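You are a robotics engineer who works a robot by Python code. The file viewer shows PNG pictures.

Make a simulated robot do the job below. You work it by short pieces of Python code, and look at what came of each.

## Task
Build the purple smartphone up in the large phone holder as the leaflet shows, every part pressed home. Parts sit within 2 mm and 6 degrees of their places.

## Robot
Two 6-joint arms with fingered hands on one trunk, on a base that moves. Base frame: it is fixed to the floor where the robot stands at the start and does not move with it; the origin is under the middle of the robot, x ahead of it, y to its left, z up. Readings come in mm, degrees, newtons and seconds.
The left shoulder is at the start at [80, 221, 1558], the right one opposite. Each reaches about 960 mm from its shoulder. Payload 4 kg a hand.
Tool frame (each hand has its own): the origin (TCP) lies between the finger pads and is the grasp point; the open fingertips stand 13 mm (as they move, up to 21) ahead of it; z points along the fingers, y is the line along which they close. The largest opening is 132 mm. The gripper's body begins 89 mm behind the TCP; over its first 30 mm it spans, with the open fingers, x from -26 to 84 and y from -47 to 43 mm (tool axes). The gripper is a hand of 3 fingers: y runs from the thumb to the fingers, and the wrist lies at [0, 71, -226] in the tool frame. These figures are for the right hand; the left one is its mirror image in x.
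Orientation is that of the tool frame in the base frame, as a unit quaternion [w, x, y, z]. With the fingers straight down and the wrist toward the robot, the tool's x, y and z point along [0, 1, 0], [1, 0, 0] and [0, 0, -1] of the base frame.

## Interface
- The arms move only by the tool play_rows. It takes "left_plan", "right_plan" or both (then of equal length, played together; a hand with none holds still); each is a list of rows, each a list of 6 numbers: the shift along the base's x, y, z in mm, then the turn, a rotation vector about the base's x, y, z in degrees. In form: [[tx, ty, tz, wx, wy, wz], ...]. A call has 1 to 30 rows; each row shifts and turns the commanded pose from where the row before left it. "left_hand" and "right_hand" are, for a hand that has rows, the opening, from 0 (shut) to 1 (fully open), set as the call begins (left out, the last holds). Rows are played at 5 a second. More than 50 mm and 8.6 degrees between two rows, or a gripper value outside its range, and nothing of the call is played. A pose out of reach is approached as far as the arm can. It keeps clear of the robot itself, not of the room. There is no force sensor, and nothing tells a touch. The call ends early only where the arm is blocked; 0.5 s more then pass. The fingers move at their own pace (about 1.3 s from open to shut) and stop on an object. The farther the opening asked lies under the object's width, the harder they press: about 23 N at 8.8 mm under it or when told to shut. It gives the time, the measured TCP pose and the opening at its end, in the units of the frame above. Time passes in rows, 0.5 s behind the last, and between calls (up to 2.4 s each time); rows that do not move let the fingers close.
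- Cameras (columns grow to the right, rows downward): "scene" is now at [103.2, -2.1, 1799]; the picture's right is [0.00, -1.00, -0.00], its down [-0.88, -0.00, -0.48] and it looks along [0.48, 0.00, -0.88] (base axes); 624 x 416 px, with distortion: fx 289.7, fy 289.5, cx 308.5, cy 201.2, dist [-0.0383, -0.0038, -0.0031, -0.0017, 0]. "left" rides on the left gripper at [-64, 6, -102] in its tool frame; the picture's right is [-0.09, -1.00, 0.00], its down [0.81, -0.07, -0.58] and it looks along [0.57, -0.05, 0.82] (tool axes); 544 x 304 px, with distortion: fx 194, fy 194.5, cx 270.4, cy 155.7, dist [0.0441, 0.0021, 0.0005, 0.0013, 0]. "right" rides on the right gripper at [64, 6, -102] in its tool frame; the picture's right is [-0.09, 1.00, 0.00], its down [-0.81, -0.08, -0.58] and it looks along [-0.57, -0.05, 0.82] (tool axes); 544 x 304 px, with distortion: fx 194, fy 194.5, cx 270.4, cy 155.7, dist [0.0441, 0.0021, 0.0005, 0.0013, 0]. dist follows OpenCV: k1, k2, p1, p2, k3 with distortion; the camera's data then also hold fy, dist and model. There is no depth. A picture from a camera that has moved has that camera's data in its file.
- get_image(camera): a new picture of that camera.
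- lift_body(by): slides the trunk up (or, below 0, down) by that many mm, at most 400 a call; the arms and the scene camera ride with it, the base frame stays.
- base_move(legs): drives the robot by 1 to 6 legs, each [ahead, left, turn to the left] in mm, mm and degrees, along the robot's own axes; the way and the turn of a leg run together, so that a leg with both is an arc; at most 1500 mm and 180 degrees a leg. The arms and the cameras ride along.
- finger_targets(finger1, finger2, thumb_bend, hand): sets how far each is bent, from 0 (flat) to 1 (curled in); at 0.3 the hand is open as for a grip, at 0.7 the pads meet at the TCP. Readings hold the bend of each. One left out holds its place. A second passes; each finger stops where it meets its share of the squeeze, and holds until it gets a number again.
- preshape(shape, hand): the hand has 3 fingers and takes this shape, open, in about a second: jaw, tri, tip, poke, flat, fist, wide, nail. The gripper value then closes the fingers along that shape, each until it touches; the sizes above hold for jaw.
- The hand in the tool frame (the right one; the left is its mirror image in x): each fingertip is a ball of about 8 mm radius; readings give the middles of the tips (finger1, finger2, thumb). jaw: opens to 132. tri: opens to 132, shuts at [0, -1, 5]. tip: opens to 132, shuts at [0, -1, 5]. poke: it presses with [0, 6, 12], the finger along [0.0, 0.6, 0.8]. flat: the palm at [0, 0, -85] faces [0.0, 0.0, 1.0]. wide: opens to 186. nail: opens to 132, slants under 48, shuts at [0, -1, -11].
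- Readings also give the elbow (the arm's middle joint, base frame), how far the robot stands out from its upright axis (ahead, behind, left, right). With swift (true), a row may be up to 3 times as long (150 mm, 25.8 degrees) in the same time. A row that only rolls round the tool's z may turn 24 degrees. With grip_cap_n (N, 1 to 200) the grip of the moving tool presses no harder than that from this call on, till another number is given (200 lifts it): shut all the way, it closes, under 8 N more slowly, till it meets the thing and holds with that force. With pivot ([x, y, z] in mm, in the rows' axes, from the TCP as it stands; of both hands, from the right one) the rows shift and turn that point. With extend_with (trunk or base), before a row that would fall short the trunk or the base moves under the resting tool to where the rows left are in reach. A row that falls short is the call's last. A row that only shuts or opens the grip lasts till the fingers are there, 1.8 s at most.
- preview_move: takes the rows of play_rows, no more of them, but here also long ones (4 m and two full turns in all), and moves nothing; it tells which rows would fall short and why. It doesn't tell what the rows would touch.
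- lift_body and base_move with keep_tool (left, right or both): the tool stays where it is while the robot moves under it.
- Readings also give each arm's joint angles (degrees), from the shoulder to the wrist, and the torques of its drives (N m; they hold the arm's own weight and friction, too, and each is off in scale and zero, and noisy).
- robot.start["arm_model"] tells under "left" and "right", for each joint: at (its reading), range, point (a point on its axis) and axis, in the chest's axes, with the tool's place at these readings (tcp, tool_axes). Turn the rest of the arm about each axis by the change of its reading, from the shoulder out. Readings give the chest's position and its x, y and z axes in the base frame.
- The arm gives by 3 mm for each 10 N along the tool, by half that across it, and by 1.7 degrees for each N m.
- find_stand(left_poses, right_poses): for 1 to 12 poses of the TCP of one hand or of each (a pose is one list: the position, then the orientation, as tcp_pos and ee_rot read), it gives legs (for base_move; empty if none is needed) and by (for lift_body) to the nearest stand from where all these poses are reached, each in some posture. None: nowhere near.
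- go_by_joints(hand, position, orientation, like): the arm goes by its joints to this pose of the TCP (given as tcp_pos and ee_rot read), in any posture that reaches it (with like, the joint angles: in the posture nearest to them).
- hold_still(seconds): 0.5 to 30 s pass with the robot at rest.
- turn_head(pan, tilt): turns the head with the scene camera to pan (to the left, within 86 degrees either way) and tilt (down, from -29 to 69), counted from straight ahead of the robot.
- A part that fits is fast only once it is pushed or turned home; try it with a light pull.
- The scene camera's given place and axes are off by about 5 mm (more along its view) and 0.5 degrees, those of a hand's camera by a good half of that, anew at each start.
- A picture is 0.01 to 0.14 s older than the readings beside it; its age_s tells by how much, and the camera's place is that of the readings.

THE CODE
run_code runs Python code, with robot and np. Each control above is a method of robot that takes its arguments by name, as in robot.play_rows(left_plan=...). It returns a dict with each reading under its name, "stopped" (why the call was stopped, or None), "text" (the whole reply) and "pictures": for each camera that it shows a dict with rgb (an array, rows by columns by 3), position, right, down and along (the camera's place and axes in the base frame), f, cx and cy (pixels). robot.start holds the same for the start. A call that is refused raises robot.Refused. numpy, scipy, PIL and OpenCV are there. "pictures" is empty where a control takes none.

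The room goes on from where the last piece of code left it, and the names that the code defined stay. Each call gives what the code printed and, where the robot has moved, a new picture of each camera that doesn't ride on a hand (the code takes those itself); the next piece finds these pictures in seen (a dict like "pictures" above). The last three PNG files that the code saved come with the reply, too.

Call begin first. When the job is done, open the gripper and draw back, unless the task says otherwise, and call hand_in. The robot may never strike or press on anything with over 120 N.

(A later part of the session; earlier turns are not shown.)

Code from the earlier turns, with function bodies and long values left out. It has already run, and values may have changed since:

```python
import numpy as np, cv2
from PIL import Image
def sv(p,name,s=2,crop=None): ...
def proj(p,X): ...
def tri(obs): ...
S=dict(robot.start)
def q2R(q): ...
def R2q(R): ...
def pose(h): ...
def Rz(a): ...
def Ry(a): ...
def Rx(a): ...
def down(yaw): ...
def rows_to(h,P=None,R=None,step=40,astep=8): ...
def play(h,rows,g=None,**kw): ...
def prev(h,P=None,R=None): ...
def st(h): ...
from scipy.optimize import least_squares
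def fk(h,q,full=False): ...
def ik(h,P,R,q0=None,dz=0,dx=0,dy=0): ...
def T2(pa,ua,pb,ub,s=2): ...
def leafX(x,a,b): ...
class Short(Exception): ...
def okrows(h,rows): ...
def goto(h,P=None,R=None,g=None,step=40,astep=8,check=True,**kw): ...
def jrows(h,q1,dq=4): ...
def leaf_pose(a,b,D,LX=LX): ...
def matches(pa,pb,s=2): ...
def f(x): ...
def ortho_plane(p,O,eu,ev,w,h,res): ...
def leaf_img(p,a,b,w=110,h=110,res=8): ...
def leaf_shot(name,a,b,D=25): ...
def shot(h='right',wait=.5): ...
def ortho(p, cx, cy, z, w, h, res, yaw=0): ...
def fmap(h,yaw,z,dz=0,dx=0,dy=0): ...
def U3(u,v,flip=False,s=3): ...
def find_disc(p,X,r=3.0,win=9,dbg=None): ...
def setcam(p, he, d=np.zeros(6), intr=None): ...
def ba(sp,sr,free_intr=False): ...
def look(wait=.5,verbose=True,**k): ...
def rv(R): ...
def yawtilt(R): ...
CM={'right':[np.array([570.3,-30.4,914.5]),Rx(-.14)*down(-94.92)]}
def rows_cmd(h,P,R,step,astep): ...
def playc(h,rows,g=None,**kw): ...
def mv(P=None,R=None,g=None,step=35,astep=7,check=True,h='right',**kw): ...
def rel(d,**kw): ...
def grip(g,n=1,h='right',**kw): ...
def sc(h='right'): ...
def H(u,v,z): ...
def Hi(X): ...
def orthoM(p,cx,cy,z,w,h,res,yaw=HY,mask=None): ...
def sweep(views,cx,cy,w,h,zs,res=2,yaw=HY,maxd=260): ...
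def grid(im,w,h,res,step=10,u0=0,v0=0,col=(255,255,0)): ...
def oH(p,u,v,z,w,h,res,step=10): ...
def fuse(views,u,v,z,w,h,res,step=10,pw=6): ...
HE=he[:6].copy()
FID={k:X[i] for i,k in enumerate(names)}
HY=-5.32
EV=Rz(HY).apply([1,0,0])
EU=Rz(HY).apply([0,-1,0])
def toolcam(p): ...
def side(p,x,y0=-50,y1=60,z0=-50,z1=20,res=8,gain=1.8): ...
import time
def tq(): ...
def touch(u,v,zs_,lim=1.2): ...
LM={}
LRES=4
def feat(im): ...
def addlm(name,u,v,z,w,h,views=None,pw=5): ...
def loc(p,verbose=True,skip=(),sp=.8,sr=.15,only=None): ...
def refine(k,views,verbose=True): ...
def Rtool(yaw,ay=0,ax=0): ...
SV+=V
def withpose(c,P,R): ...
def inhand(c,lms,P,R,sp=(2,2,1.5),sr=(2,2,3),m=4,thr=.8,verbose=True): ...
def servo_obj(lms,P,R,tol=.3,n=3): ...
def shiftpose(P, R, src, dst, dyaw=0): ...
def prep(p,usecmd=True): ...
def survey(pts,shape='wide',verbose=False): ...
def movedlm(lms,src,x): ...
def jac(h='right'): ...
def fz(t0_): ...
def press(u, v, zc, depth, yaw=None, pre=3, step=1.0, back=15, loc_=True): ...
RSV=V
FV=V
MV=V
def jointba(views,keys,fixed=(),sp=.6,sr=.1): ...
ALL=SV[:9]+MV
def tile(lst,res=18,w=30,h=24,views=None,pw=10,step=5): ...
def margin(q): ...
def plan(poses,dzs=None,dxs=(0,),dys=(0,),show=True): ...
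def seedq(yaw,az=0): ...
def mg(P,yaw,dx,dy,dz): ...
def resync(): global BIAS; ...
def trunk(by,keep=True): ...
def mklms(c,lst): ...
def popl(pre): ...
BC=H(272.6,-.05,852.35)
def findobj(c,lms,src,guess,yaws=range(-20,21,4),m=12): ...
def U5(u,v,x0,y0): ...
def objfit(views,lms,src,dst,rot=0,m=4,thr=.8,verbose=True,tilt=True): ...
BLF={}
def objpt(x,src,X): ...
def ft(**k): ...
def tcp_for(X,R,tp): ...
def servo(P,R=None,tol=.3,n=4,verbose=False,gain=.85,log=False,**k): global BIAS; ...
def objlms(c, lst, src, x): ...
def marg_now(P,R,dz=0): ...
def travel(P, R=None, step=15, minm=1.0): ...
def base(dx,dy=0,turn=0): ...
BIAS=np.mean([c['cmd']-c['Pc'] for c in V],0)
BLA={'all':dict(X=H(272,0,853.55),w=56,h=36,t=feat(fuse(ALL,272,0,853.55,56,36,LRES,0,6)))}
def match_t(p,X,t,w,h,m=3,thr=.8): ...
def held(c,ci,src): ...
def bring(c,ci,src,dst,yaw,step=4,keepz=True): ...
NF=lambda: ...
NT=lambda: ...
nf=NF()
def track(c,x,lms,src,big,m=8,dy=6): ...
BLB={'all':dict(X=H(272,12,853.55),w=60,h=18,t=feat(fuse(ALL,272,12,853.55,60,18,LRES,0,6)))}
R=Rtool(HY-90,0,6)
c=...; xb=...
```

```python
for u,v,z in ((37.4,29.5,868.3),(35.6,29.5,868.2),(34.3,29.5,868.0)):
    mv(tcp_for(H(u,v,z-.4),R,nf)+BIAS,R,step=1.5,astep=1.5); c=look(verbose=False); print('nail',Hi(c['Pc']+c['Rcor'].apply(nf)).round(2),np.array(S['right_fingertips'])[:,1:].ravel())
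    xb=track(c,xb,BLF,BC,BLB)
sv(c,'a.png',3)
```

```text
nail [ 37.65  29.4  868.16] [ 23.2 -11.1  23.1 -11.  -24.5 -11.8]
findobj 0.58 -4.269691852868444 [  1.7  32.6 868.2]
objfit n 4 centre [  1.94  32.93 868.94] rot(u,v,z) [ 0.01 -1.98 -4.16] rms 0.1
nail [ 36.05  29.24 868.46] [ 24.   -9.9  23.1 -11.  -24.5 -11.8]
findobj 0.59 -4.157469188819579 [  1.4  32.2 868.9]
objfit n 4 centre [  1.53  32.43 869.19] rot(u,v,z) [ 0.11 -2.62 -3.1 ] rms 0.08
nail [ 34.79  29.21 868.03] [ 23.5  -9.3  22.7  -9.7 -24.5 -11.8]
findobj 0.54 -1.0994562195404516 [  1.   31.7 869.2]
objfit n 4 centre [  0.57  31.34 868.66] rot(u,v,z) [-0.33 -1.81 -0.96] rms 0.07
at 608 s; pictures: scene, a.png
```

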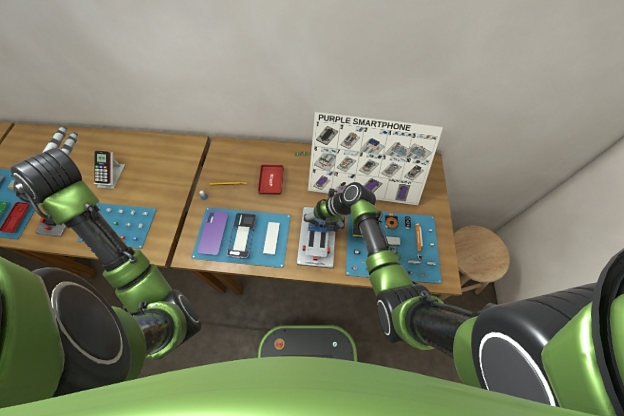

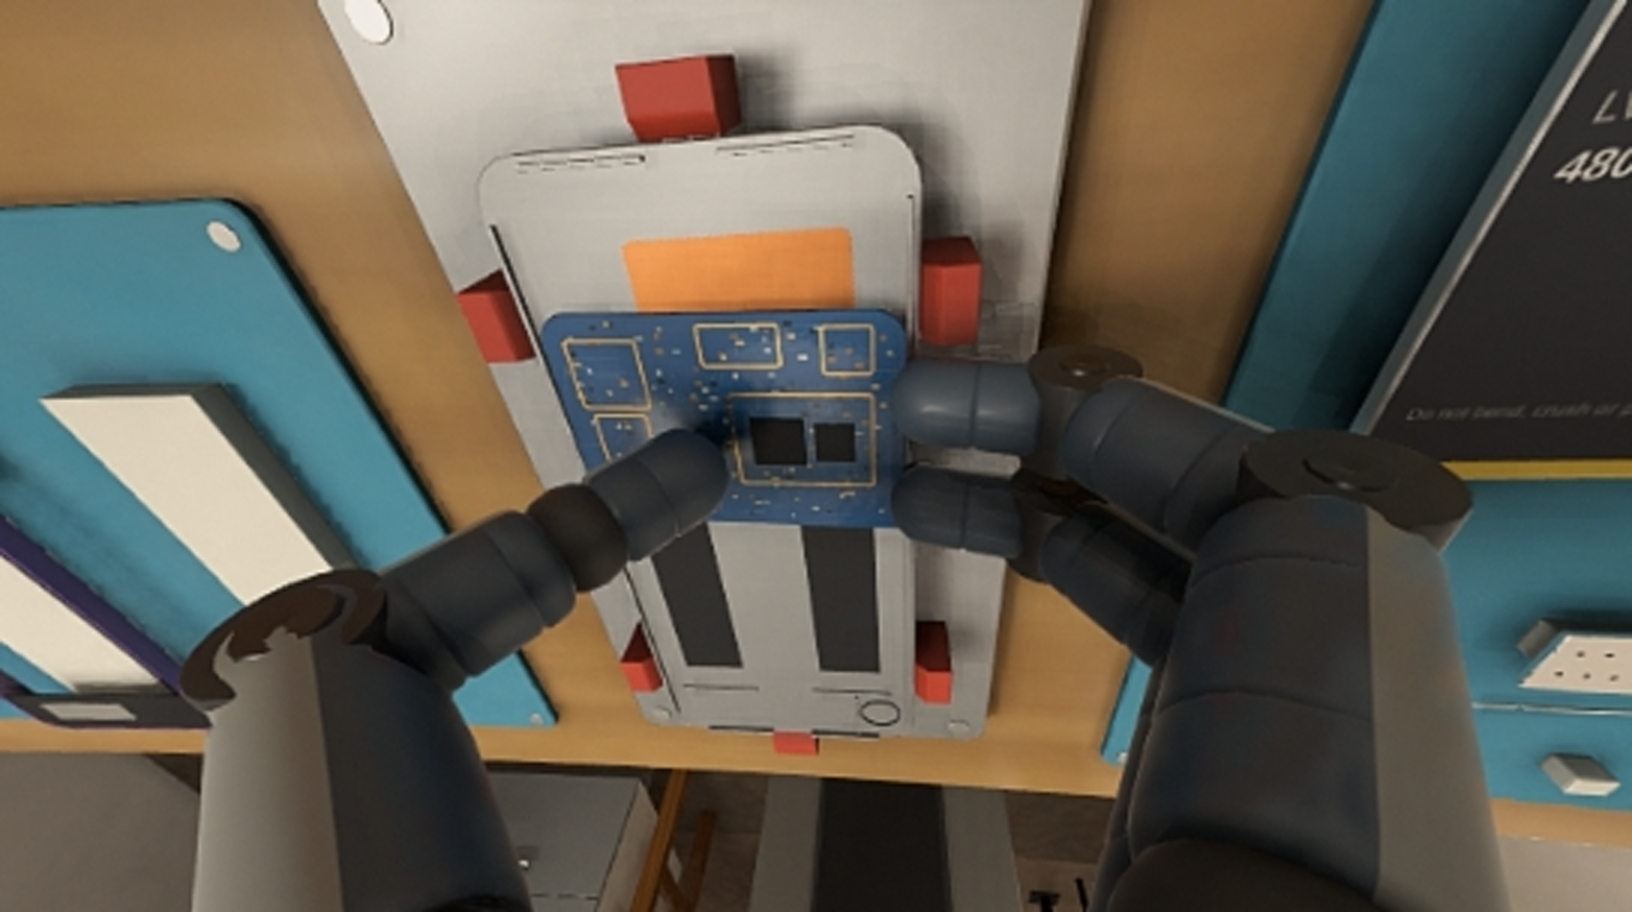

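```python
rel(-.8*EU); c=look(verbose=False); xb=track(c,xb,BLF,BC,BLB)
rel(5*EU,step=1.5); rel([0,0,14],step=5); c=look(verbose=False); xb=track(c,np.r_[xb[:2],868,0,0,xb[5]],BLF,BC,BLB)
mv(H(0,20,890)+BIAS,HY-90); c=look(verbose=False); xb=track(c,xb,BLF,BC,BLB)
Image.fromarray(oH(c,0,40,869,100,90,9,10)).save('a.png')
```

```text
findobj 0.54 -0.9567831420420649 [ -0.2  30.4 868.7]
objfit n 4 centre [ -0.08  30.39 868.74] rot(u,v,z) [-0.63 -1.99  0.27] rms 0.08
findobj 0.76 0.267316896954247 [  2.2  30.7 868. ]
objfit n 5 centre [  2.36  30.74 868.13] rot(u,v,z) [-0.06 -0.47  0.94] rms 0.07
findobj 0.78 0.9406946211244929 [  2.4  30.7 868.1]
objfit n 5 centre [  2.45  30.78 868.36] rot(u,v,z) [-0.01 -0.56  0.93] rms 0.05
at 613 s; pictures: scene, a.png
```

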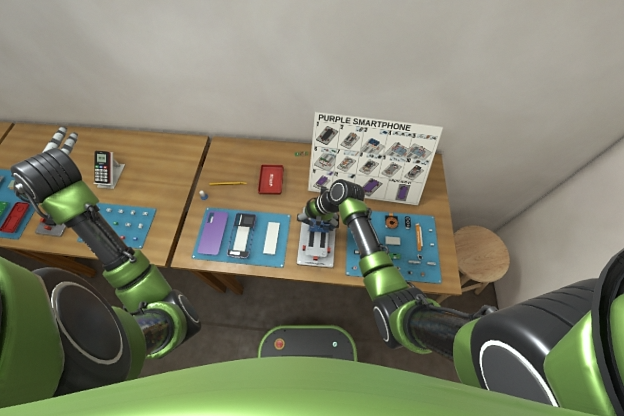

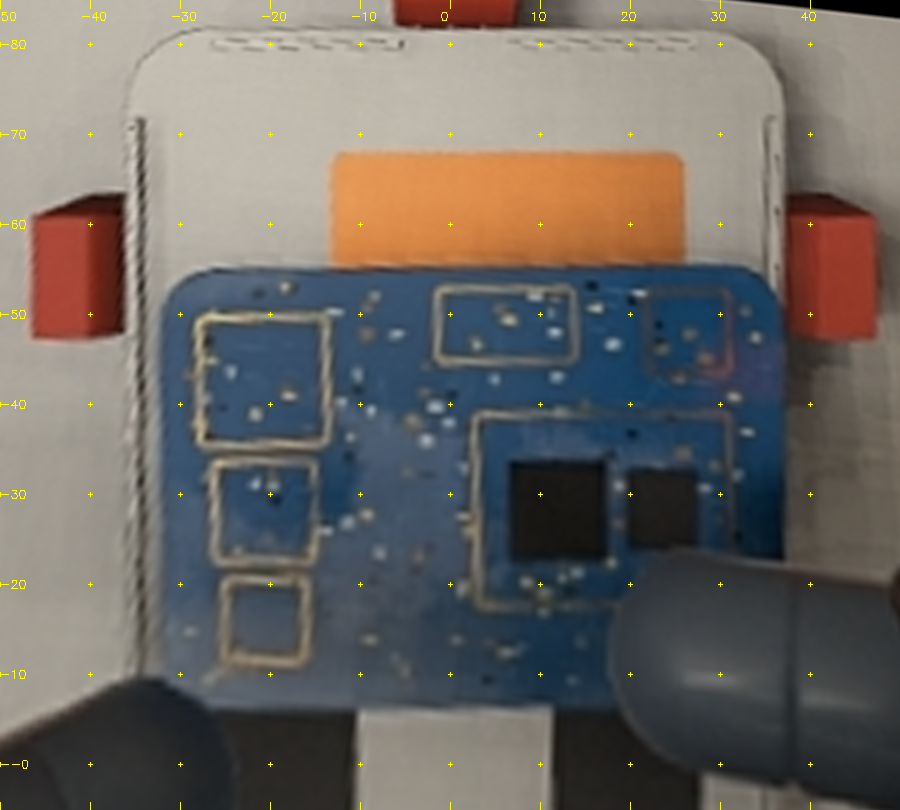

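```python
def nailto(X,R,npt,step=2,n=2,tol=.3):
    P=tcp_for(X,R,npt); mv(P+BIAS,R,step=step,astep=3); return servo(P,R,n=n,tol=tol)
mv(tcp_for(H(41,30,876),R,nf)+BIAS,R); c=nailto(H(40,30,868.8),R,nf,n=3,tol=.2)
for du in (-2.5,-1.5,-1.3):
    rel(du*EU,step=1.5); c=look(verbose=False); print('nail',Hi(c['Pc']+c['Rcor'].apply(nf)).round(2),np.array(S['right_fingertips'])[:,1:].ravel()); xb=track(c,xb,BLF,BC,BLB)
```

```text
servo [21.24, 29.8, 868.94] [-89.98, 5.68, -0.53] err [ 0.23  0.27 -0.15] n 5 bias [2.1 0.2 0.1]
nail [ 37.22  30.54 869.12] [ 23.  -10.4  22.6 -10.7 -24.5 -11.8]
findobj 0.54 0.931645946836559 [  2.4  31.  868.4]
objfit n 4 centre [  2.49  30.98 868.34] rot(u,v,z) [ 0.06 -0.72  1.02] rms 0.09
nail [ 34.84  30.03 869.73] [ 23.  -10.4  22.6 -10.7 -24.5 -11.8]
findobj 0.57 1.0157575276988382 [  2.7  31.  868.3]
objfit n 4 centre [  2.49  30.76 868.15] rot(u,v,z) [-0.48 -0.36  0.87] rms 0.04
nail [ 34.09  30.25 870.28] [ 23.  -10.4  22.6 -10.7 -24.5 -11.8]
findobj 0.58 0.8677369083430113 [  2.5  31.  868.1]
objfit n 4 centre [  2.44  30.94 868.22] rot(u,v,z) [-0.51 -0.39  1.02] rms 0.03
at 622 s; pictures: scene
```

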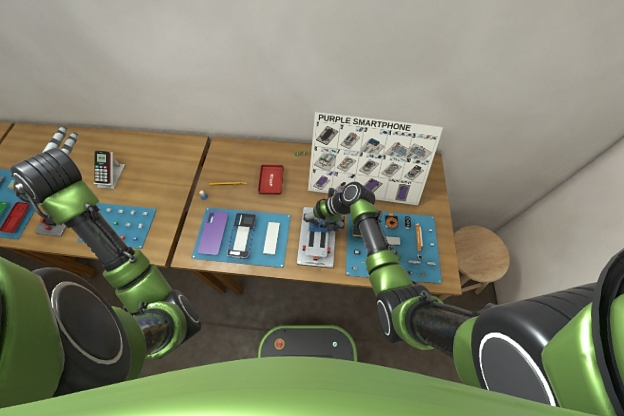

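```python
rel([0,0,15],step=5); mv(H(10,25,895)+BIAS,HY-90)
travel(H(10,25,890)+BIAS,HY,step=25); travel(H(15,30,890)+BIAS,HY+90,step=25); st('right')
R=Rtool(HY+90,0,-6); nt=NT(); print(nt)
mv(tcp_for(H(42,31,878),R,nt)+BIAS,R); c=nailto(H(41,31,874),R,nt); print(c['res']); xb=track(c,xb,BLF,BC,BLB)
sv(c['rgb'][::-1,::-1],'a.png',3)
```

```text
trunk 1551.1 -> 1587.4 read-cmd [-1.3  0.5 -0.9]
right t 634.0 [649.2 -52.7 890. ] rv [ 0.2  0.5 84.6] gap 29.9 J [-28.6, 23.2, 0.0, 48.8, -32.4, -96.4, -52.6] chestz 1587.3
[  0. -23.  -2.]
servo [18.44, 30.47, 874.47] [90.06, 6.03, -0.61] err [ 0.58  0.47 -0.05] n 3 bias [ 0.9 -0.4  0.3]
{'rTL': 0.3, 'fris2': 0.19, 'bat4': 0.21}
findobj 0.25 1.0174790943774035 [  2.4  30.9 868.2]
objfit n 1 centre [  2.42  30.9  868.21] rot(u,v,z) [-0.51 -0.39  0.97] rms 0.0
at 638 s; pictures: scene, a.png
```

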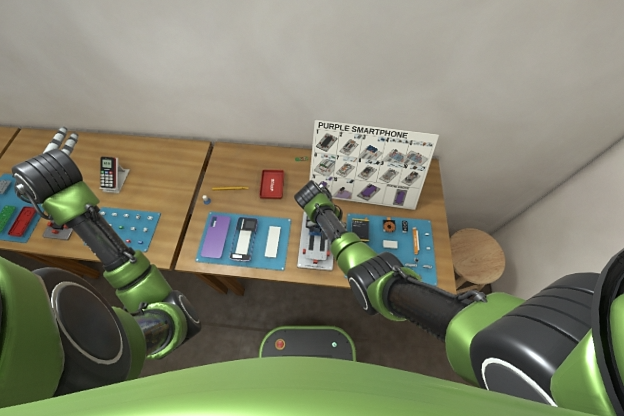

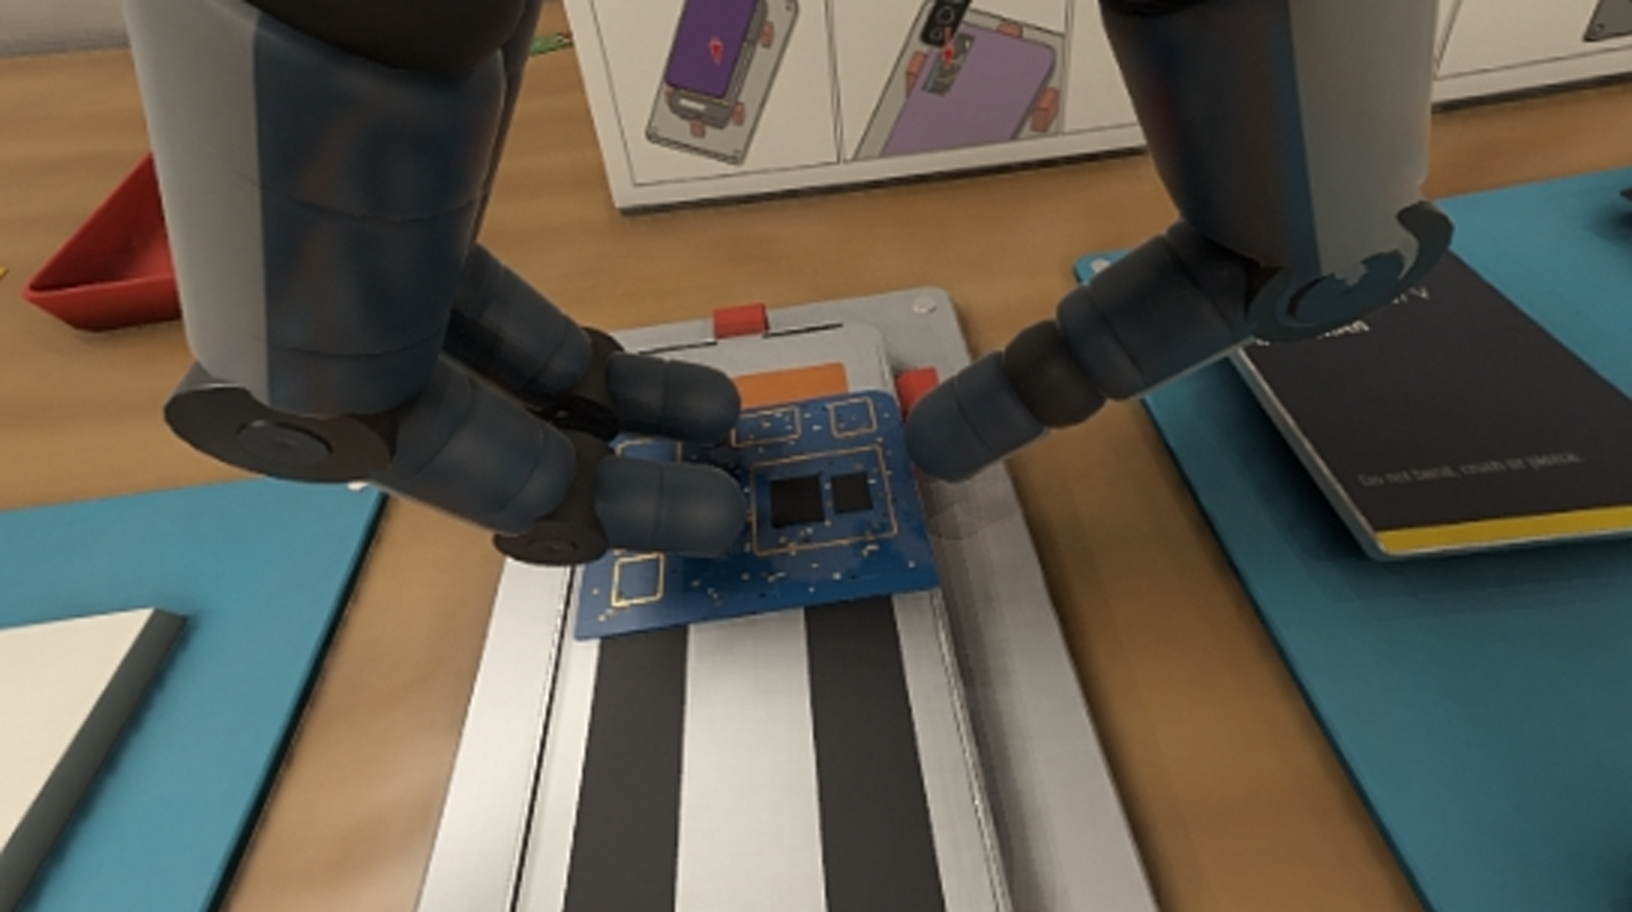

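```python
from scipy.ndimage import map_coordinates, gaussian_filter1d
ED={}
WL=np.array([1,1,1.])/3; WRB=np.array([1,0,-1.])*.7; WRG=np.array([1,-1,0.])
def addedge(name,a,b,z,nrm,wt,sgn,thr=12,hide=False):
    # a,b in (u,v); nrm: outward (u,v); sgn: sign of the change of the channel going outward
    ED[name]=dict(A=H(*a,z),B=H(*b,z),n=nrm[0]*EU+nrm[1]*EV,w=wt,s=sgn,thr=thr,hide=hide)
def addrect(name,u0,u1,v0,v1,z,wt,sgn,thr=12,hide=False,r=1.5,sides='LRBT'):
    if 'L' in sides: addedge(name+'L',(u0,v0+r),(u0,v1-r),z,(-1,0),wt,sgn,thr,hide)
    if 'R' in sides: addedge(name+'R',(u1,v0+r),(u1,v1-r),z,(1,0),wt,sgn,thr,hide)
    if 'B' in sides: addedge(name+'B',(u0+r,v0),(u1-r,v0),z,(0,-1),wt,sgn,thr,hide)
    if 'T' in sides: addedge(name+'T',(u0+r,v1),(u1-r,v1),z,(0,1),wt,sgn,thr,hide)
def findedge(p,E,rng=2.5,sp=4.):
    L=np.linalg.norm(E['B']-E['A']); n=max(2,int(L/sp)); n=min(n,14); t=(E['B']-E['A'])/L
    X=E['A']+((np.arange(n)+.5)/n*L)[:,None]*t
    ok=np.linalg.norm(X-p['position'],axis=1)<270
    if E['hide']: ok&=((p['position']-X)@E['n'])<-3
    ss=np.arange(-rng-1.2,rng+1.21,.2); al=np.linspace(-1,1,5)*min(L/n/2,2.5)
    X=X[ok]
    if not len(X): return []
    Q=X[:,None,None]+ss[None,:,None,None]*E['n']+al[None,None,:,None]*t
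    uv=proj(p,Q.reshape(-1,3)).reshape(len(X),len(ss),5,2)
    ins=((uv[...,0]>1)&(uv[...,0]<542)&(uv[...,1]>1)&(uv[...,1]<302)).all((1,2))
    if 'f32' not in p: p['f32']=p['rgb'].astype(np.float32)
    im=cv2.remap(p['f32'],uv[...,0].reshape(len(X),-1).astype(np.float32),uv[...,1].reshape(len(X),-1).astype(np.float32),cv2.INTER_LINEAR).reshape(len(X),len(ss),5,3)@E['w']
    g=gaussian_filter1d(im,2.,axis=1,order=1)*5*E['s']; gm=g.mean(2); out=[]
    for i in np.where(ins)[0]:
        j=6+gm[i,6:-6].argmax()
        if gm[i,j]<E['thr'] or j<=6 or j>=len(ss)-7 or g[i,j].min()<.5*gm[i,j]: continue
        d=(gm[i,j-1]-gm[i,j+1])/(2*(gm[i,j-1]-2*gm[i,j]+gm[i,j+1])); s=ss[j]+d*.2
        q=proj(p,[X[i]+s*E['n'],X[i]+s*E['n']+t,X[i]+(s+1)*E['n']]); tt=q[1]-q[0]; nn=np.array([-tt[1],tt[0]])/np.linalg.norm(tt)
        if nn@(q[2]-q[0])<0: nn=-nn
        out.append((X[i],q[0],nn,s))
    return out
addrect('stripL',-27.7,-11,-50,19.7,867.0,WL,1,15); addrect('stripR',11.4,28,-50,19.7,867.0,WL,1,15)
addrect('orange',-13.8,26,42,67.7,867.0,WRB,-1,10,r=3)
addrect('fris',-180.3,-139.7,-83.7,33.7,852.35,WL,-1,15)
addrect('plate',-60.3,60.3,-108,108,850.6,WRB,1,6,True,8)
addrect('matR',107.2,423,-127.8,118,844.35,WRB,1,12,True,8); addrect('matL',-423.3,-107,-123,73,844.35,WRB,1,12,True,8)
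addrect('bris',240.4,290,-8.5,18.3,852.35,WL,-1,15)
for nm,u,v,hu,hv,sd in (('sTL',-42.7,54,4.8,7,'LBT'),('sTR',42.7,54,4.8,7,'RBT'),('sBL',-42.7,-54,4.8,7,'LBT'),('sBR',42.7,-54,4.8,7,'RBT'),('sT',0,87,7,4.8,'LRT'),('sB',0,-87,7,4.8,'LRB')):
    uu=(u-hu,u+hu); vv=(v-hv,v+hv)
    if hu<hv: uu=(u-hu,u+1) if u<0 else (u-1,u+hu)
    else: vv=(v-1,v+hv) if v>0 else (v-hv,v+1)
    addrect(nm,*uu,*vv,868.5,WRG,-1,12,True,.8,sd)
def caledge(k,views,fitz=True):
    E=ED[k]
    for it in range(2):
        ob=[(p_,o) for p_ in views for o in findedge(p_,E,3 if it==0 else 1.5)]
        if len(ob)<4: print(k,'few',len(ob)); return
        L=np.linalg.norm(E['B']-E['A']); mid=(E['A']+E['B'])/2; t=(E['B']-E['A'])/L
        def f(x): return np.r_[[(proj(p_,X+E['n']*(x[0]+x[1]*((X-mid)@t)/L*2)+[0,0,x[2]])[0]-uv)@nn/.2 for p_,(X,uv,nn,s) in ob],x[1]/(L*.002),x[2]/(.4 if fitz else .01)]
        s=least_squares(f,np.zeros(3),loss='cauchy',f_scale=1.5); x=s.x
        E['A']=E['A']+E['n']*(x[0]-x[1])+[0,0,x[2]]; E['B']=E['B']+E['n']*(x[0]+x[1])+[0,0,x[2]]
    print(k,len(ob),Hi(E['A']).round(2),Hi(E['B']).round(2),'mad',round(float(np.median(np.abs(s.fun[:-2]))*.2),2))
for k in list(ED):
    if k.startswith('bris'): continue
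    caledge(k,FV+MV+RSV+(SV[:16] if k[:3] in('mat','pla','sTL','sTR','sBL','sBR','sTT','sBB') else []),fitz=k[:3] not in ('mat','pla'))
```

```text
stripLL 176 [-27.74 -48.5  866.94] [-27.74  18.2  866.94] mad 0.06
stripLR 173 [-10.85 -48.5  866.9 ] [-10.87  18.2  866.9 ] mad 0.07
stripLB 31 [-26.2  -49.95 866.97] [-12.5  -49.94 866.97] mad 0.06
stripLT 39 [-26.2   19.86 866.98] [-12.5   19.85 866.98] mad 0.07
stripRL 175 [ 11.31 -48.5  866.96] [ 11.29  18.2  866.96] mad 0.08
stripRR 165 [ 28.16 -48.5  866.88] [ 28.16  18.2  866.88] mad 0.07
stripRB 33 [ 12.9  -49.95 867.01] [ 26.5  -49.92 867.01] mad 0.06
stripRT 34 [ 12.9   19.88 867.01] [ 26.5   19.87 867.01] mad 0.06
orangeL 45 [-13.77  45.   866.76] [-13.77  64.7  866.76] mad 0.07
orangeR 35 [ 26.18  45.   866.79] [ 26.14  64.7  866.79] mad 0.05
orangeB 100 [-10.8   41.99 866.85] [ 23.    42.01 866.85] mad 0.05
orangeT 70 [-10.8   67.94 866.78] [ 23.    67.95 866.78] mad 0.05
frisL 91 [-180.36  -82.2   851.83] [-180.46   32.2   851.83] mad 0.09
frisR 150 [-139.49  -82.2   851.98] [-139.75   32.2   851.98] mad 0.08
frisB 52 [-178.8   -83.89  852.38] [-141.2   -83.85  852.38] mad 0.09
frisT 91 [-178.8    33.71  852.1 ] [-141.2    33.85  852.1 ] mad 0.09
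plateL 170 [ -62.02 -100.    849.36] [-62.14 100.   849.36] mad 0.07
plateR 115 [  62.76 -100.    849.29] [ 62.61 100.   849.29] mad 0.1
plateB 116 [ -52.3  -109.33  850.58] [  52.3  -109.41  850.58] mad 0.16
plateT 160 [-52.3  109.7  849.75] [ 52.3  109.82 849.75] mad 0.1
matRL 110 [ 105.18 -119.8   843.65] [105.25 110.   843.65] mad 0.06
matRR 93 [ 424.82 -119.8   844.  ] [424.9 110.  844. ] mad 0.06
matRB 72 [ 115.2  -129.73  843.8 ] [ 415.   -129.74  843.8 ] mad 0.05
matRT 119 [115.2  119.92 843.65] [415.   119.96 843.65] mad 0.08
matLL few 0
matLR 68 [-105.12 -115.    844.34] [-105.25   65.    844.34] mad 0.19
matLB 35 [-415.3  -124.38  844.35] [-115.   -124.52  844.35] mad 0.11
matLT 76 [-415.3    74.04  844.34] [-115.     74.53  844.34] mad 0.15
sTLL 41 [-46.97  47.8  868.12] [-46.98  60.2  868.12] mad 0.05
sTLB 12 [-46.7   47.19 868.3 ] [-42.5   47.19 868.3 ] mad 0.08
sTLT 28 [-46.7   60.95 868.13] [-42.5   60.96 868.13] mad 0.08
sTRR 37 [ 47.38  47.8  868.12] [ 47.38  60.2  868.12] mad 0.04
sTRB 12 [ 42.5   47.12 868.07] [ 46.7   47.12 868.07] mad 0.02
sTRT 27 [ 42.5   61.01 868.25] [ 46.7   61.02 868.25] mad 0.12
sBLL 36 [-47.05 -60.2  867.94] [-47.04 -47.8  867.94] mad 0.07
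sBLB 26 [-46.7  -61.12 868.  ] [-42.5  -61.12 868.  ] mad 0.1
sBLT 8 [-46.7  -47.09 867.57] [-42.5  -47.09 867.57] mad 0.11
sBRR 39 [ 47.31 -60.2  868.21] [ 47.3  -47.8  868.21] mad 0.09
sBRB 20 [ 42.5  -61.04 868.18] [ 46.7  -61.04 868.18] mad 0.09
sBRT 13 [ 42.5  -47.05 867.98] [ 46.7  -47.05 867.98] mad 0.04
sTL 14 [ -6.8   86.8  868.09] [ -6.81  91.   868.09] mad 0.08
sTR 16 [  7.    86.8  868.38] [  7.    91.   868.38] mad 0.08
sTT 36 [ -6.2   91.76 868.43] [  6.2   91.78 868.43] mad 0.09
sBL 13 [ -6.74 -91.   868.04] [ -6.74 -86.8  868.04] mad 0.1
sBR 10 [  7.08 -91.   868.33] [  7.08 -86.8  868.33] mad 0.08
sBB 27 [ -6.2  -91.86 868.25] [  6.2  -91.86 868.25] mad 0.08
at 638 s; pictures: none, as the robot has not moved
```

```python
addrect('matL',-425.2,-105.2,-124.9,74.9,843.7,WRB,1,12,True,8)
for k in ('matLR','matLB','matLT'): caledge(k,FV+RSV+SV[9:],fitz=True)
for k in ('brisL','brisR','brisB','brisT'): ED.pop(k)
OFF={'orangeB','orangeL','orangeR','stripLT','stripRT'}
def loc(p,verbose=True,skip=(),sp=.8,sr=.15,only=None):
    c=p; x=np.zeros(6)
    for it in range(3):
        ob=[]
        for k,X in FID.items():
            if k in skip or np.linalg.norm(X-p['position'])>330: continue
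            d=find_disc(c,X,r=3.4 if k[0]=='h' else 3.0,win=9)
            if d and d[1]>.8: ob.append((k,X,d[0],.2))
        for k,L in LM.items():
            if k in skip or np.linalg.norm(L['X']-p['position'])>260: continue
            d=match_t(c,L['X'],L['t'],L['w'],L['h'],thr=.85)
            if d: ob.append((k,L['X'],d[0],L.get('s',.25)))
        eo=[(k,o) for k,E in ED.items() if k not in OFF for o in findedge(c,E,(2.5,1.5,1.)[it])]
        Xa=np.array([o[1] for o in ob]).reshape(-1,3); ua=np.array([o[2] for o in ob]).reshape(-1,2); sa=np.array([o[3] for o in ob]).reshape(-1,1)
        Xe=np.array([o[0] for _,o in eo]).reshape(-1,3); ue=np.array([o[1] for _,o in eo]).reshape(-1,2); ne=np.array([o[2] for _,o in eo]).reshape(-1,2)
        from collections import Counter
        cnt=Counter(k for k,_ in eo); se=np.array([.15*np.sqrt(max(1,cnt[k]/2)) for k,_ in eo])
        def f(d):
            cc=setcam(p,HE,d)
            return np.concatenate([((proj(cc,Xa)-ua)/sa).ravel() if len(ob) else [],((proj(cc,Xe)-ue)*ne).sum(1)/se if len(eo) else [],d/np.r_[[sp]*3,[sr]*3]])
        s=least_squares(f,x,loss='cauchy',f_scale=(3,1.5,1.2)[it]); x=s.x
        c=setcam(p,HE,x); c['nfid']=len(ob)+len(cnt)//2
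    c['res']={o[0]:round(float(np.hypot(*s.fun[2*i:2*i+2])*o[3]),2) for i,o in enumerate(ob)}
    er=s.fun[2*len(ob):-6]*se
    c['eres']={k:(cnt[k],round(float(np.median(er[[kk==k for kk,_ in eo]])),2)) for k in cnt}
    c['sig']=np.sqrt(np.diag(np.linalg.inv(s.jac.T@s.jac)))
    if verbose: print('loc',c['res'],c['eres'],'d',s.x.round(2),'sig',c['sig'].round(2))
    return c
tt=time.time(); c=look(sp=1.2); print(time.time()-tt,Hi(c['Pc']),Hi(c['Pc']+c['Rcor'].apply(nt)))
```

```text
matLR 160 [-104.88 -116.9   843.53] [-105.     66.9   843.53] mad 0.08
matLB 148 [-417.2  -124.63  843.98] [-113.2  -124.72  843.98] mad 0.12
matLT 126 [-417.2    74.4   843.54] [-113.2    74.89  843.54] mad 0.09
loc {'rTL': 0.36, 'fris2': 1.31, 'bat4': 0.04} {'stripLL': (7, -0.03), 'stripLR': (8, 0.02), 'stripRL': (8, -0.08), 'stripRR': (8, -0.05), 'orangeT': (5, -0.07), 'frisR': (5, 0.07), 'frisT': (6, 0.02), 'plateL': (4, 0.13), 'plateR': (1, 0.0), 'plateT': (10, -0.07), 'matLT': (2, 0.11), 'sTRR': (1, 0.07), 'sTRT': (2, 0.04), 'sTL': (2, 0.16), 'sTT': (3, 0.11)} d [-0.01  0.31 -0.24 -0.06 -0.08  0.  ] sig [0.08 0.03 0.06 0.03 0.07 0.02]
2.3219566345214844 [ 18.199252    30.48668863 874.2855789 ] [ 41.28341893  30.48864836 873.93739297]
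at 639 s; pictures: scene
```

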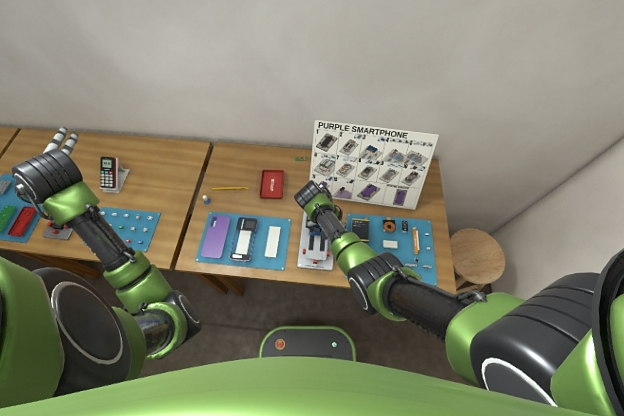

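```python
popl('fris')
c=nailto(H(40,31,868.4),R,nt,n=3,tol=.2)
BLk,qk=objlms(c,[('b3',287,15,853.55,30,9),('b4',287,-3,853.7,24,14),('b5',284,-16,853.55,30,8),('b7',250,-14,853.55,14,12)],BC,xb)
for du in (-2.,-1.5,-1.2,-1):
    rel(du*EU,step=1.5); c=look(verbose=False); print('nail',Hi(c['Pc']+c['Rcor'].apply(nt)).round(2),np.array(S['right_fingertips'])[:,1:].ravel()); xb=objfit([c],BLk,BC,xb[:3],xb[3:],thr=.6)
    if Hi(xb[:3])[0]<.25: break
sv(c['rgb'][::-1,::-1],'a.png',3)
```

```text
servo [17.28, 30.67, 869.08] [89.98, 5.69, -0.49] err [ 0.36  0.33 -0.26] n 10 bias [ 0.4 -0.6  0.2]
nail [ 38.53  30.57 868.32] [ 23.  -10.4  22.6 -10.7 -24.5 -11.8]
objfit n 4 centre [  2.38  30.67 868.53] rot(u,v,z) [-0.65 -0.86  0.76] rms 0.04
nail [ 36.56  30.46 868.58] [ 23.  -10.4  22.6 -10.7 -24.5 -11.8]
objfit n 4 centre [  1.99  30.69 868.44] rot(u,v,z) [-0.61 -1.19  0.55] rms 0.08
nail [ 35.85  30.42 868.21] [ 23.  -10.4  22.6 -10.7 -24.5 -11.8]
objfit n 4 centre [  1.81  30.52 868.64] rot(u,v,z) [-0.93 -1.69  0.45] rms 0.09
nail [ 35.41  30.36 868.32] [ 23.  -10.4  22.6 -10.7 -25.3 -12.6]
objfit n 3 centre [  1.81  30.33 868.99] rot(u,v,z) [-1.07 -0.77  0.97] rms 0.01
at 648 s; pictures: scene, a.png
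```

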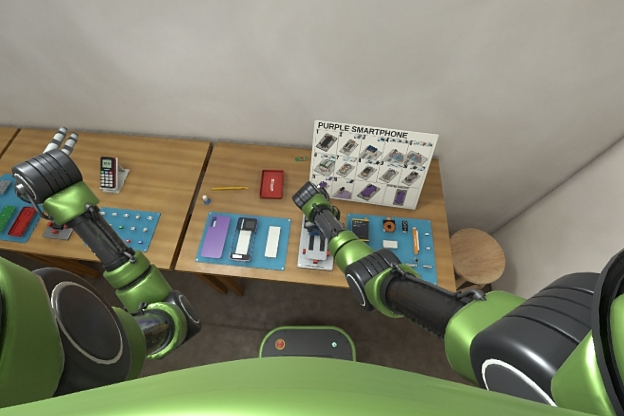

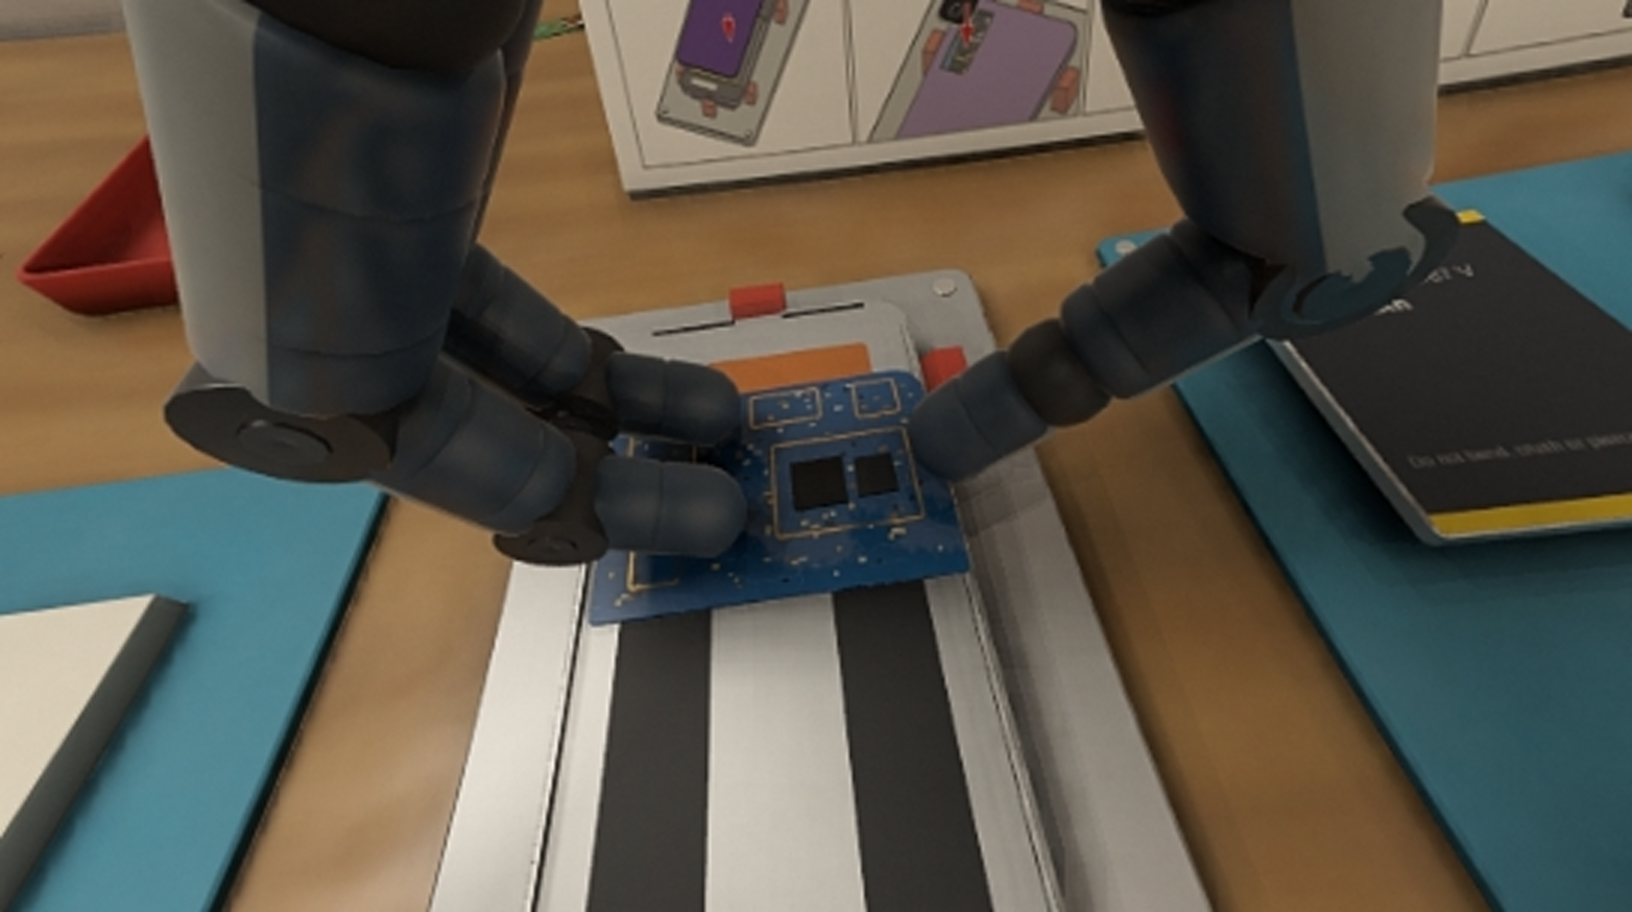

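```python
for d in ([0,0,.9]+.6*EU,-1.2*EU,-1.*EU,-.8*EU):
    rel(d,step=1.5); c=look(verbose=False); print('nail',Hi(c['Pc']+c['Rcor'].apply(nt)).round(2),np.array(S['right_fingertips'])[:,1:].ravel()); xb=objfit([c],BLk,BC,xb[:3],xb[3:],thr=.6)
    if Hi(xb[:3])[0]<.25: break
sv(c['rgb'][::-1,::-1][90:230,170:380],'a.png',5)
```

```text
nail [ 35.74  30.39 868.22] [ 23.  -10.4  22.6 -10.7 -24.1 -11.6]
objfit n 4 centre [  1.7   30.53 868.65] rot(u,v,z) [-0.89 -1.59  0.45] rms 0.08
nail [ 35.44  30.31 868.97] [ 23.  -10.4  22.6 -10.7 -25.2 -10.4]
objfit n 3 centre [  1.78  30.42 868.83] rot(u,v,z) [-1.   -0.6   0.97] rms 0.01
nail [ 35.29  30.39 868.38] [ 23.  -10.4  22.6 -10.7 -25.1 -11.6]
objfit n 4 centre [  1.71  30.56 868.6 ] rot(u,v,z) [-0.91 -1.7   0.42] rms 0.1
nail [ 35.49  30.39 868.32] [ 23.  -10.4  22.6 -10.7 -25.1 -11.6]
objfit n 4 centre [  1.68  30.46 868.74] rot(u,v,z) [-1.   -1.69  0.44] rms 0.09
at 652 s; pictures: scene, a.png
```

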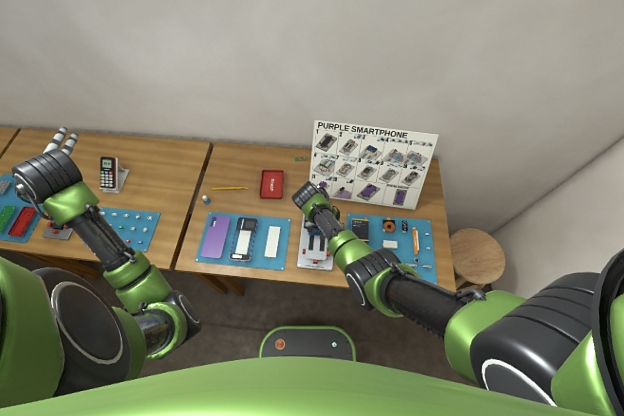

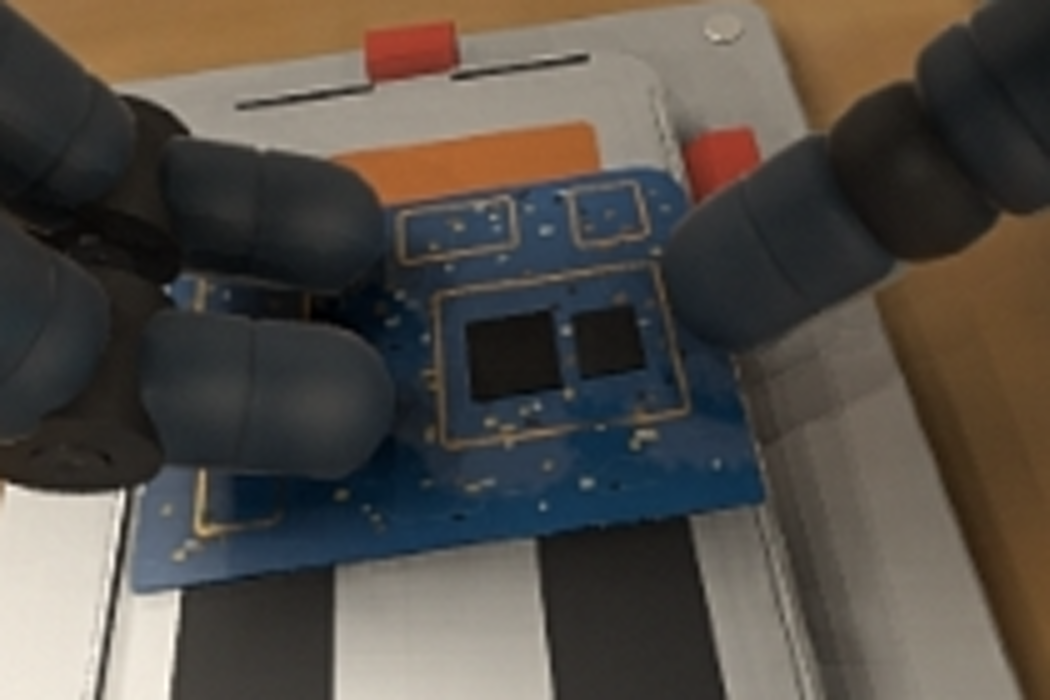

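```python
mv(tcp_for(H(38.3,30.6,869.2),R,nt)+BIAS,step=2); c=nailto(H(38.3,30.6,869.2),R,nt,n=3,tol=.2); xb=objfit([c],BLk,BC,xb[:3],xb[3:],thr=.6)
for du in (-1.5,-1.2,-1.,-.8,-.8):
    rel(du*EU,step=1.5); c=look(verbose=False); n_=Hi(c['Pc']+c['Rcor'].apply(nt)); lag=Hi(c['Pc'])-Hi(CM['right'][0]-BIAS); print('nail',n_.round(2),'lag',lag.round(1)); xb=objfit([c],BLk,BC,xb[:3],xb[3:],thr=.6)
    if Hi(xb[:3])[0]<.25 or lag[0]>1.3: break
```

```text
servo [14.85, 31.38, 870.09] [90.0, 6.14, -0.5] err [-0.81 -0.29 -0.48] n 9 bias [ 0.4 -0.8  0.3]
objfit n 4 centre [  0.04  30.97 867.65] rot(u,v,z) [-2.4   0.37  0.29] rms 0.01
nail [ 36.34  31.25 869.23] lag [-0.2  0.1 -0.2]
objfit n 4 centre [ -0.    30.81 867.84] rot(u,v,z) [-2.64  0.33  0.28] rms 0.04
at 659 s; pictures: scene
```

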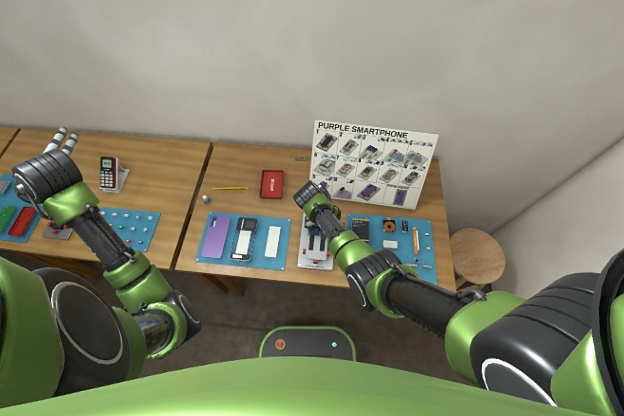

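```python
rel(2*EU); rel([0,0,16],step=5); travel(H(0,25,888)+BIAS,HY+45,step=25); 
R=Rtool(HY,0,-6)
plan([(tcp_for(H(0,2,868),R,nt),R),(tcp_for(H(0,2,880),R,nt),R),(tcp_for(H(0,31,867.5),R,nt),R),(tcp_for(H(0,29,880),R,nt),R)],dzs=np.arange(-100,1,8))
```

```text
[(np.float64(12.6), -20, 0, 0, [[47.0, -103.0, 25.0], [51.0, -105.0, 26.0], [35.0, -98.0, 22.0], [41.0, -102.0, 24.0]]), (np.float64(11.7), -28, 0, 0, [[50.0, -105.0, 26.0], [54.0, -107.0, 26.0], [39.0, -100.0, 23.0], [45.0, -104.0, 24.0]]), (np.float64(9.2), -36, 0, 0, [[53.0, -106.0, 26.0], [56.0, -109.0, 27.0], [42.0, -103.0, 24.0], [47.0, -106.0, 25.0]])]
at 663 s; pictures: scene
```

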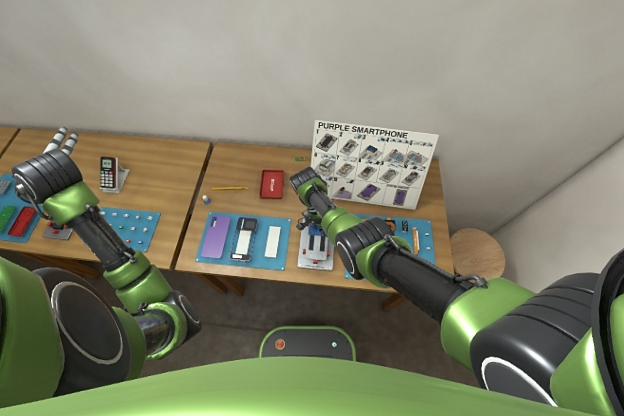

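```python
trunk(-22); mv(tcp_for(H(0,1,880),R,nt)+BIAS,R); c=nailto(H(0,1,874),R,nt,n=2); xb=track(c,xb,BLF,BC,BLA)
c=nailto(H(0,2,868.6),R,nt,n=2,tol=.3)
for v in (8,14,20,25):
    mv(tcp_for(H(0,v,868.3),R,nt)+BIAS,step=2); c=look(verbose=False); n_=Hi(c['Pc']+c['Rcor'].apply(nt)); lag=Hi(c['Pc'])-Hi(CM['right'][0]-BIAS); print('nail',n_.round(2),'lag',lag.round(1))
    x2=track(c,np.r_[H(0,max(Hi(xb[:3])[1],v+25),867.8),xb[3:]],BLF,BC,BLA)
    if x2 is None or abs(lag[1])>1.5: break
    xb=x2
sv(c,'a.png',3)
```

```text
trunk 1588.2 -> 1565.3 read-cmd [-0.8  1.8 -0.5]
servo [0.1, 23.66, 874.07] [0.11, -0.48, -5.81] err [0.43 0.06 0.35] n 11 bias [ 0.7 -0.7  1. ]
findobj 0.75 0.2835892135759961 [ -0.3  31.1 867.8]
objfit n 5 centre [ -0.29  30.97 867.68] rot(u,v,z) [-2.29  0.07  0.49] rms 0.04
servo [0.13, 24.86, 869.16] [0.09, -0.46, -5.81] err [ 0.24  0.11 -0.14] n 11 bias [ 0.9 -0.6  0.9]
nail [ -0.17   7.52 868.61] lag [-0.2 -0.5  0.3]
findobj 0.78 0.4917700987168985 [ -0.2  32.  867.8]
objfit n 5 centre [ -0.16  31.94 867.67] rot(u,v,z) [-2.78 -0.07  0.28] rms 0.02
nail [  0.32  13.68 868.38] lag [ 0.3 -0.3  0. ]
findobj 0.78 0.27551217893814695 [  0.3  38.  867.8]
objfit n 5 centre [  0.41  38.02 867.59] rot(u,v,z) [-2.79  0.06  0.33] rms 0.02
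nail [ -0.2   19.95 867.95] lag [-0.2 -0.1 -0.4]
findobj 0.78 0.3342088726491186 [ -0.2  44.2 867.8]
objfit n 5 centre [ -0.04  44.18 867.29] rot(u,v,z) [-2.13  0.05  0.22] rms 0.02
nail [  0.11  25.26 868.31] lag [ 0.1  0.3 -0. ]
findobj 0.8 0.21853599638260945 [ -0.2  49.7 867.8]
objfit n 5 centre [  0.16  49.81 867.09] rot(u,v,z) [-1.68 -0.05  0.15] rms 0.02
at 677 s; pictures: scene, a.png
```

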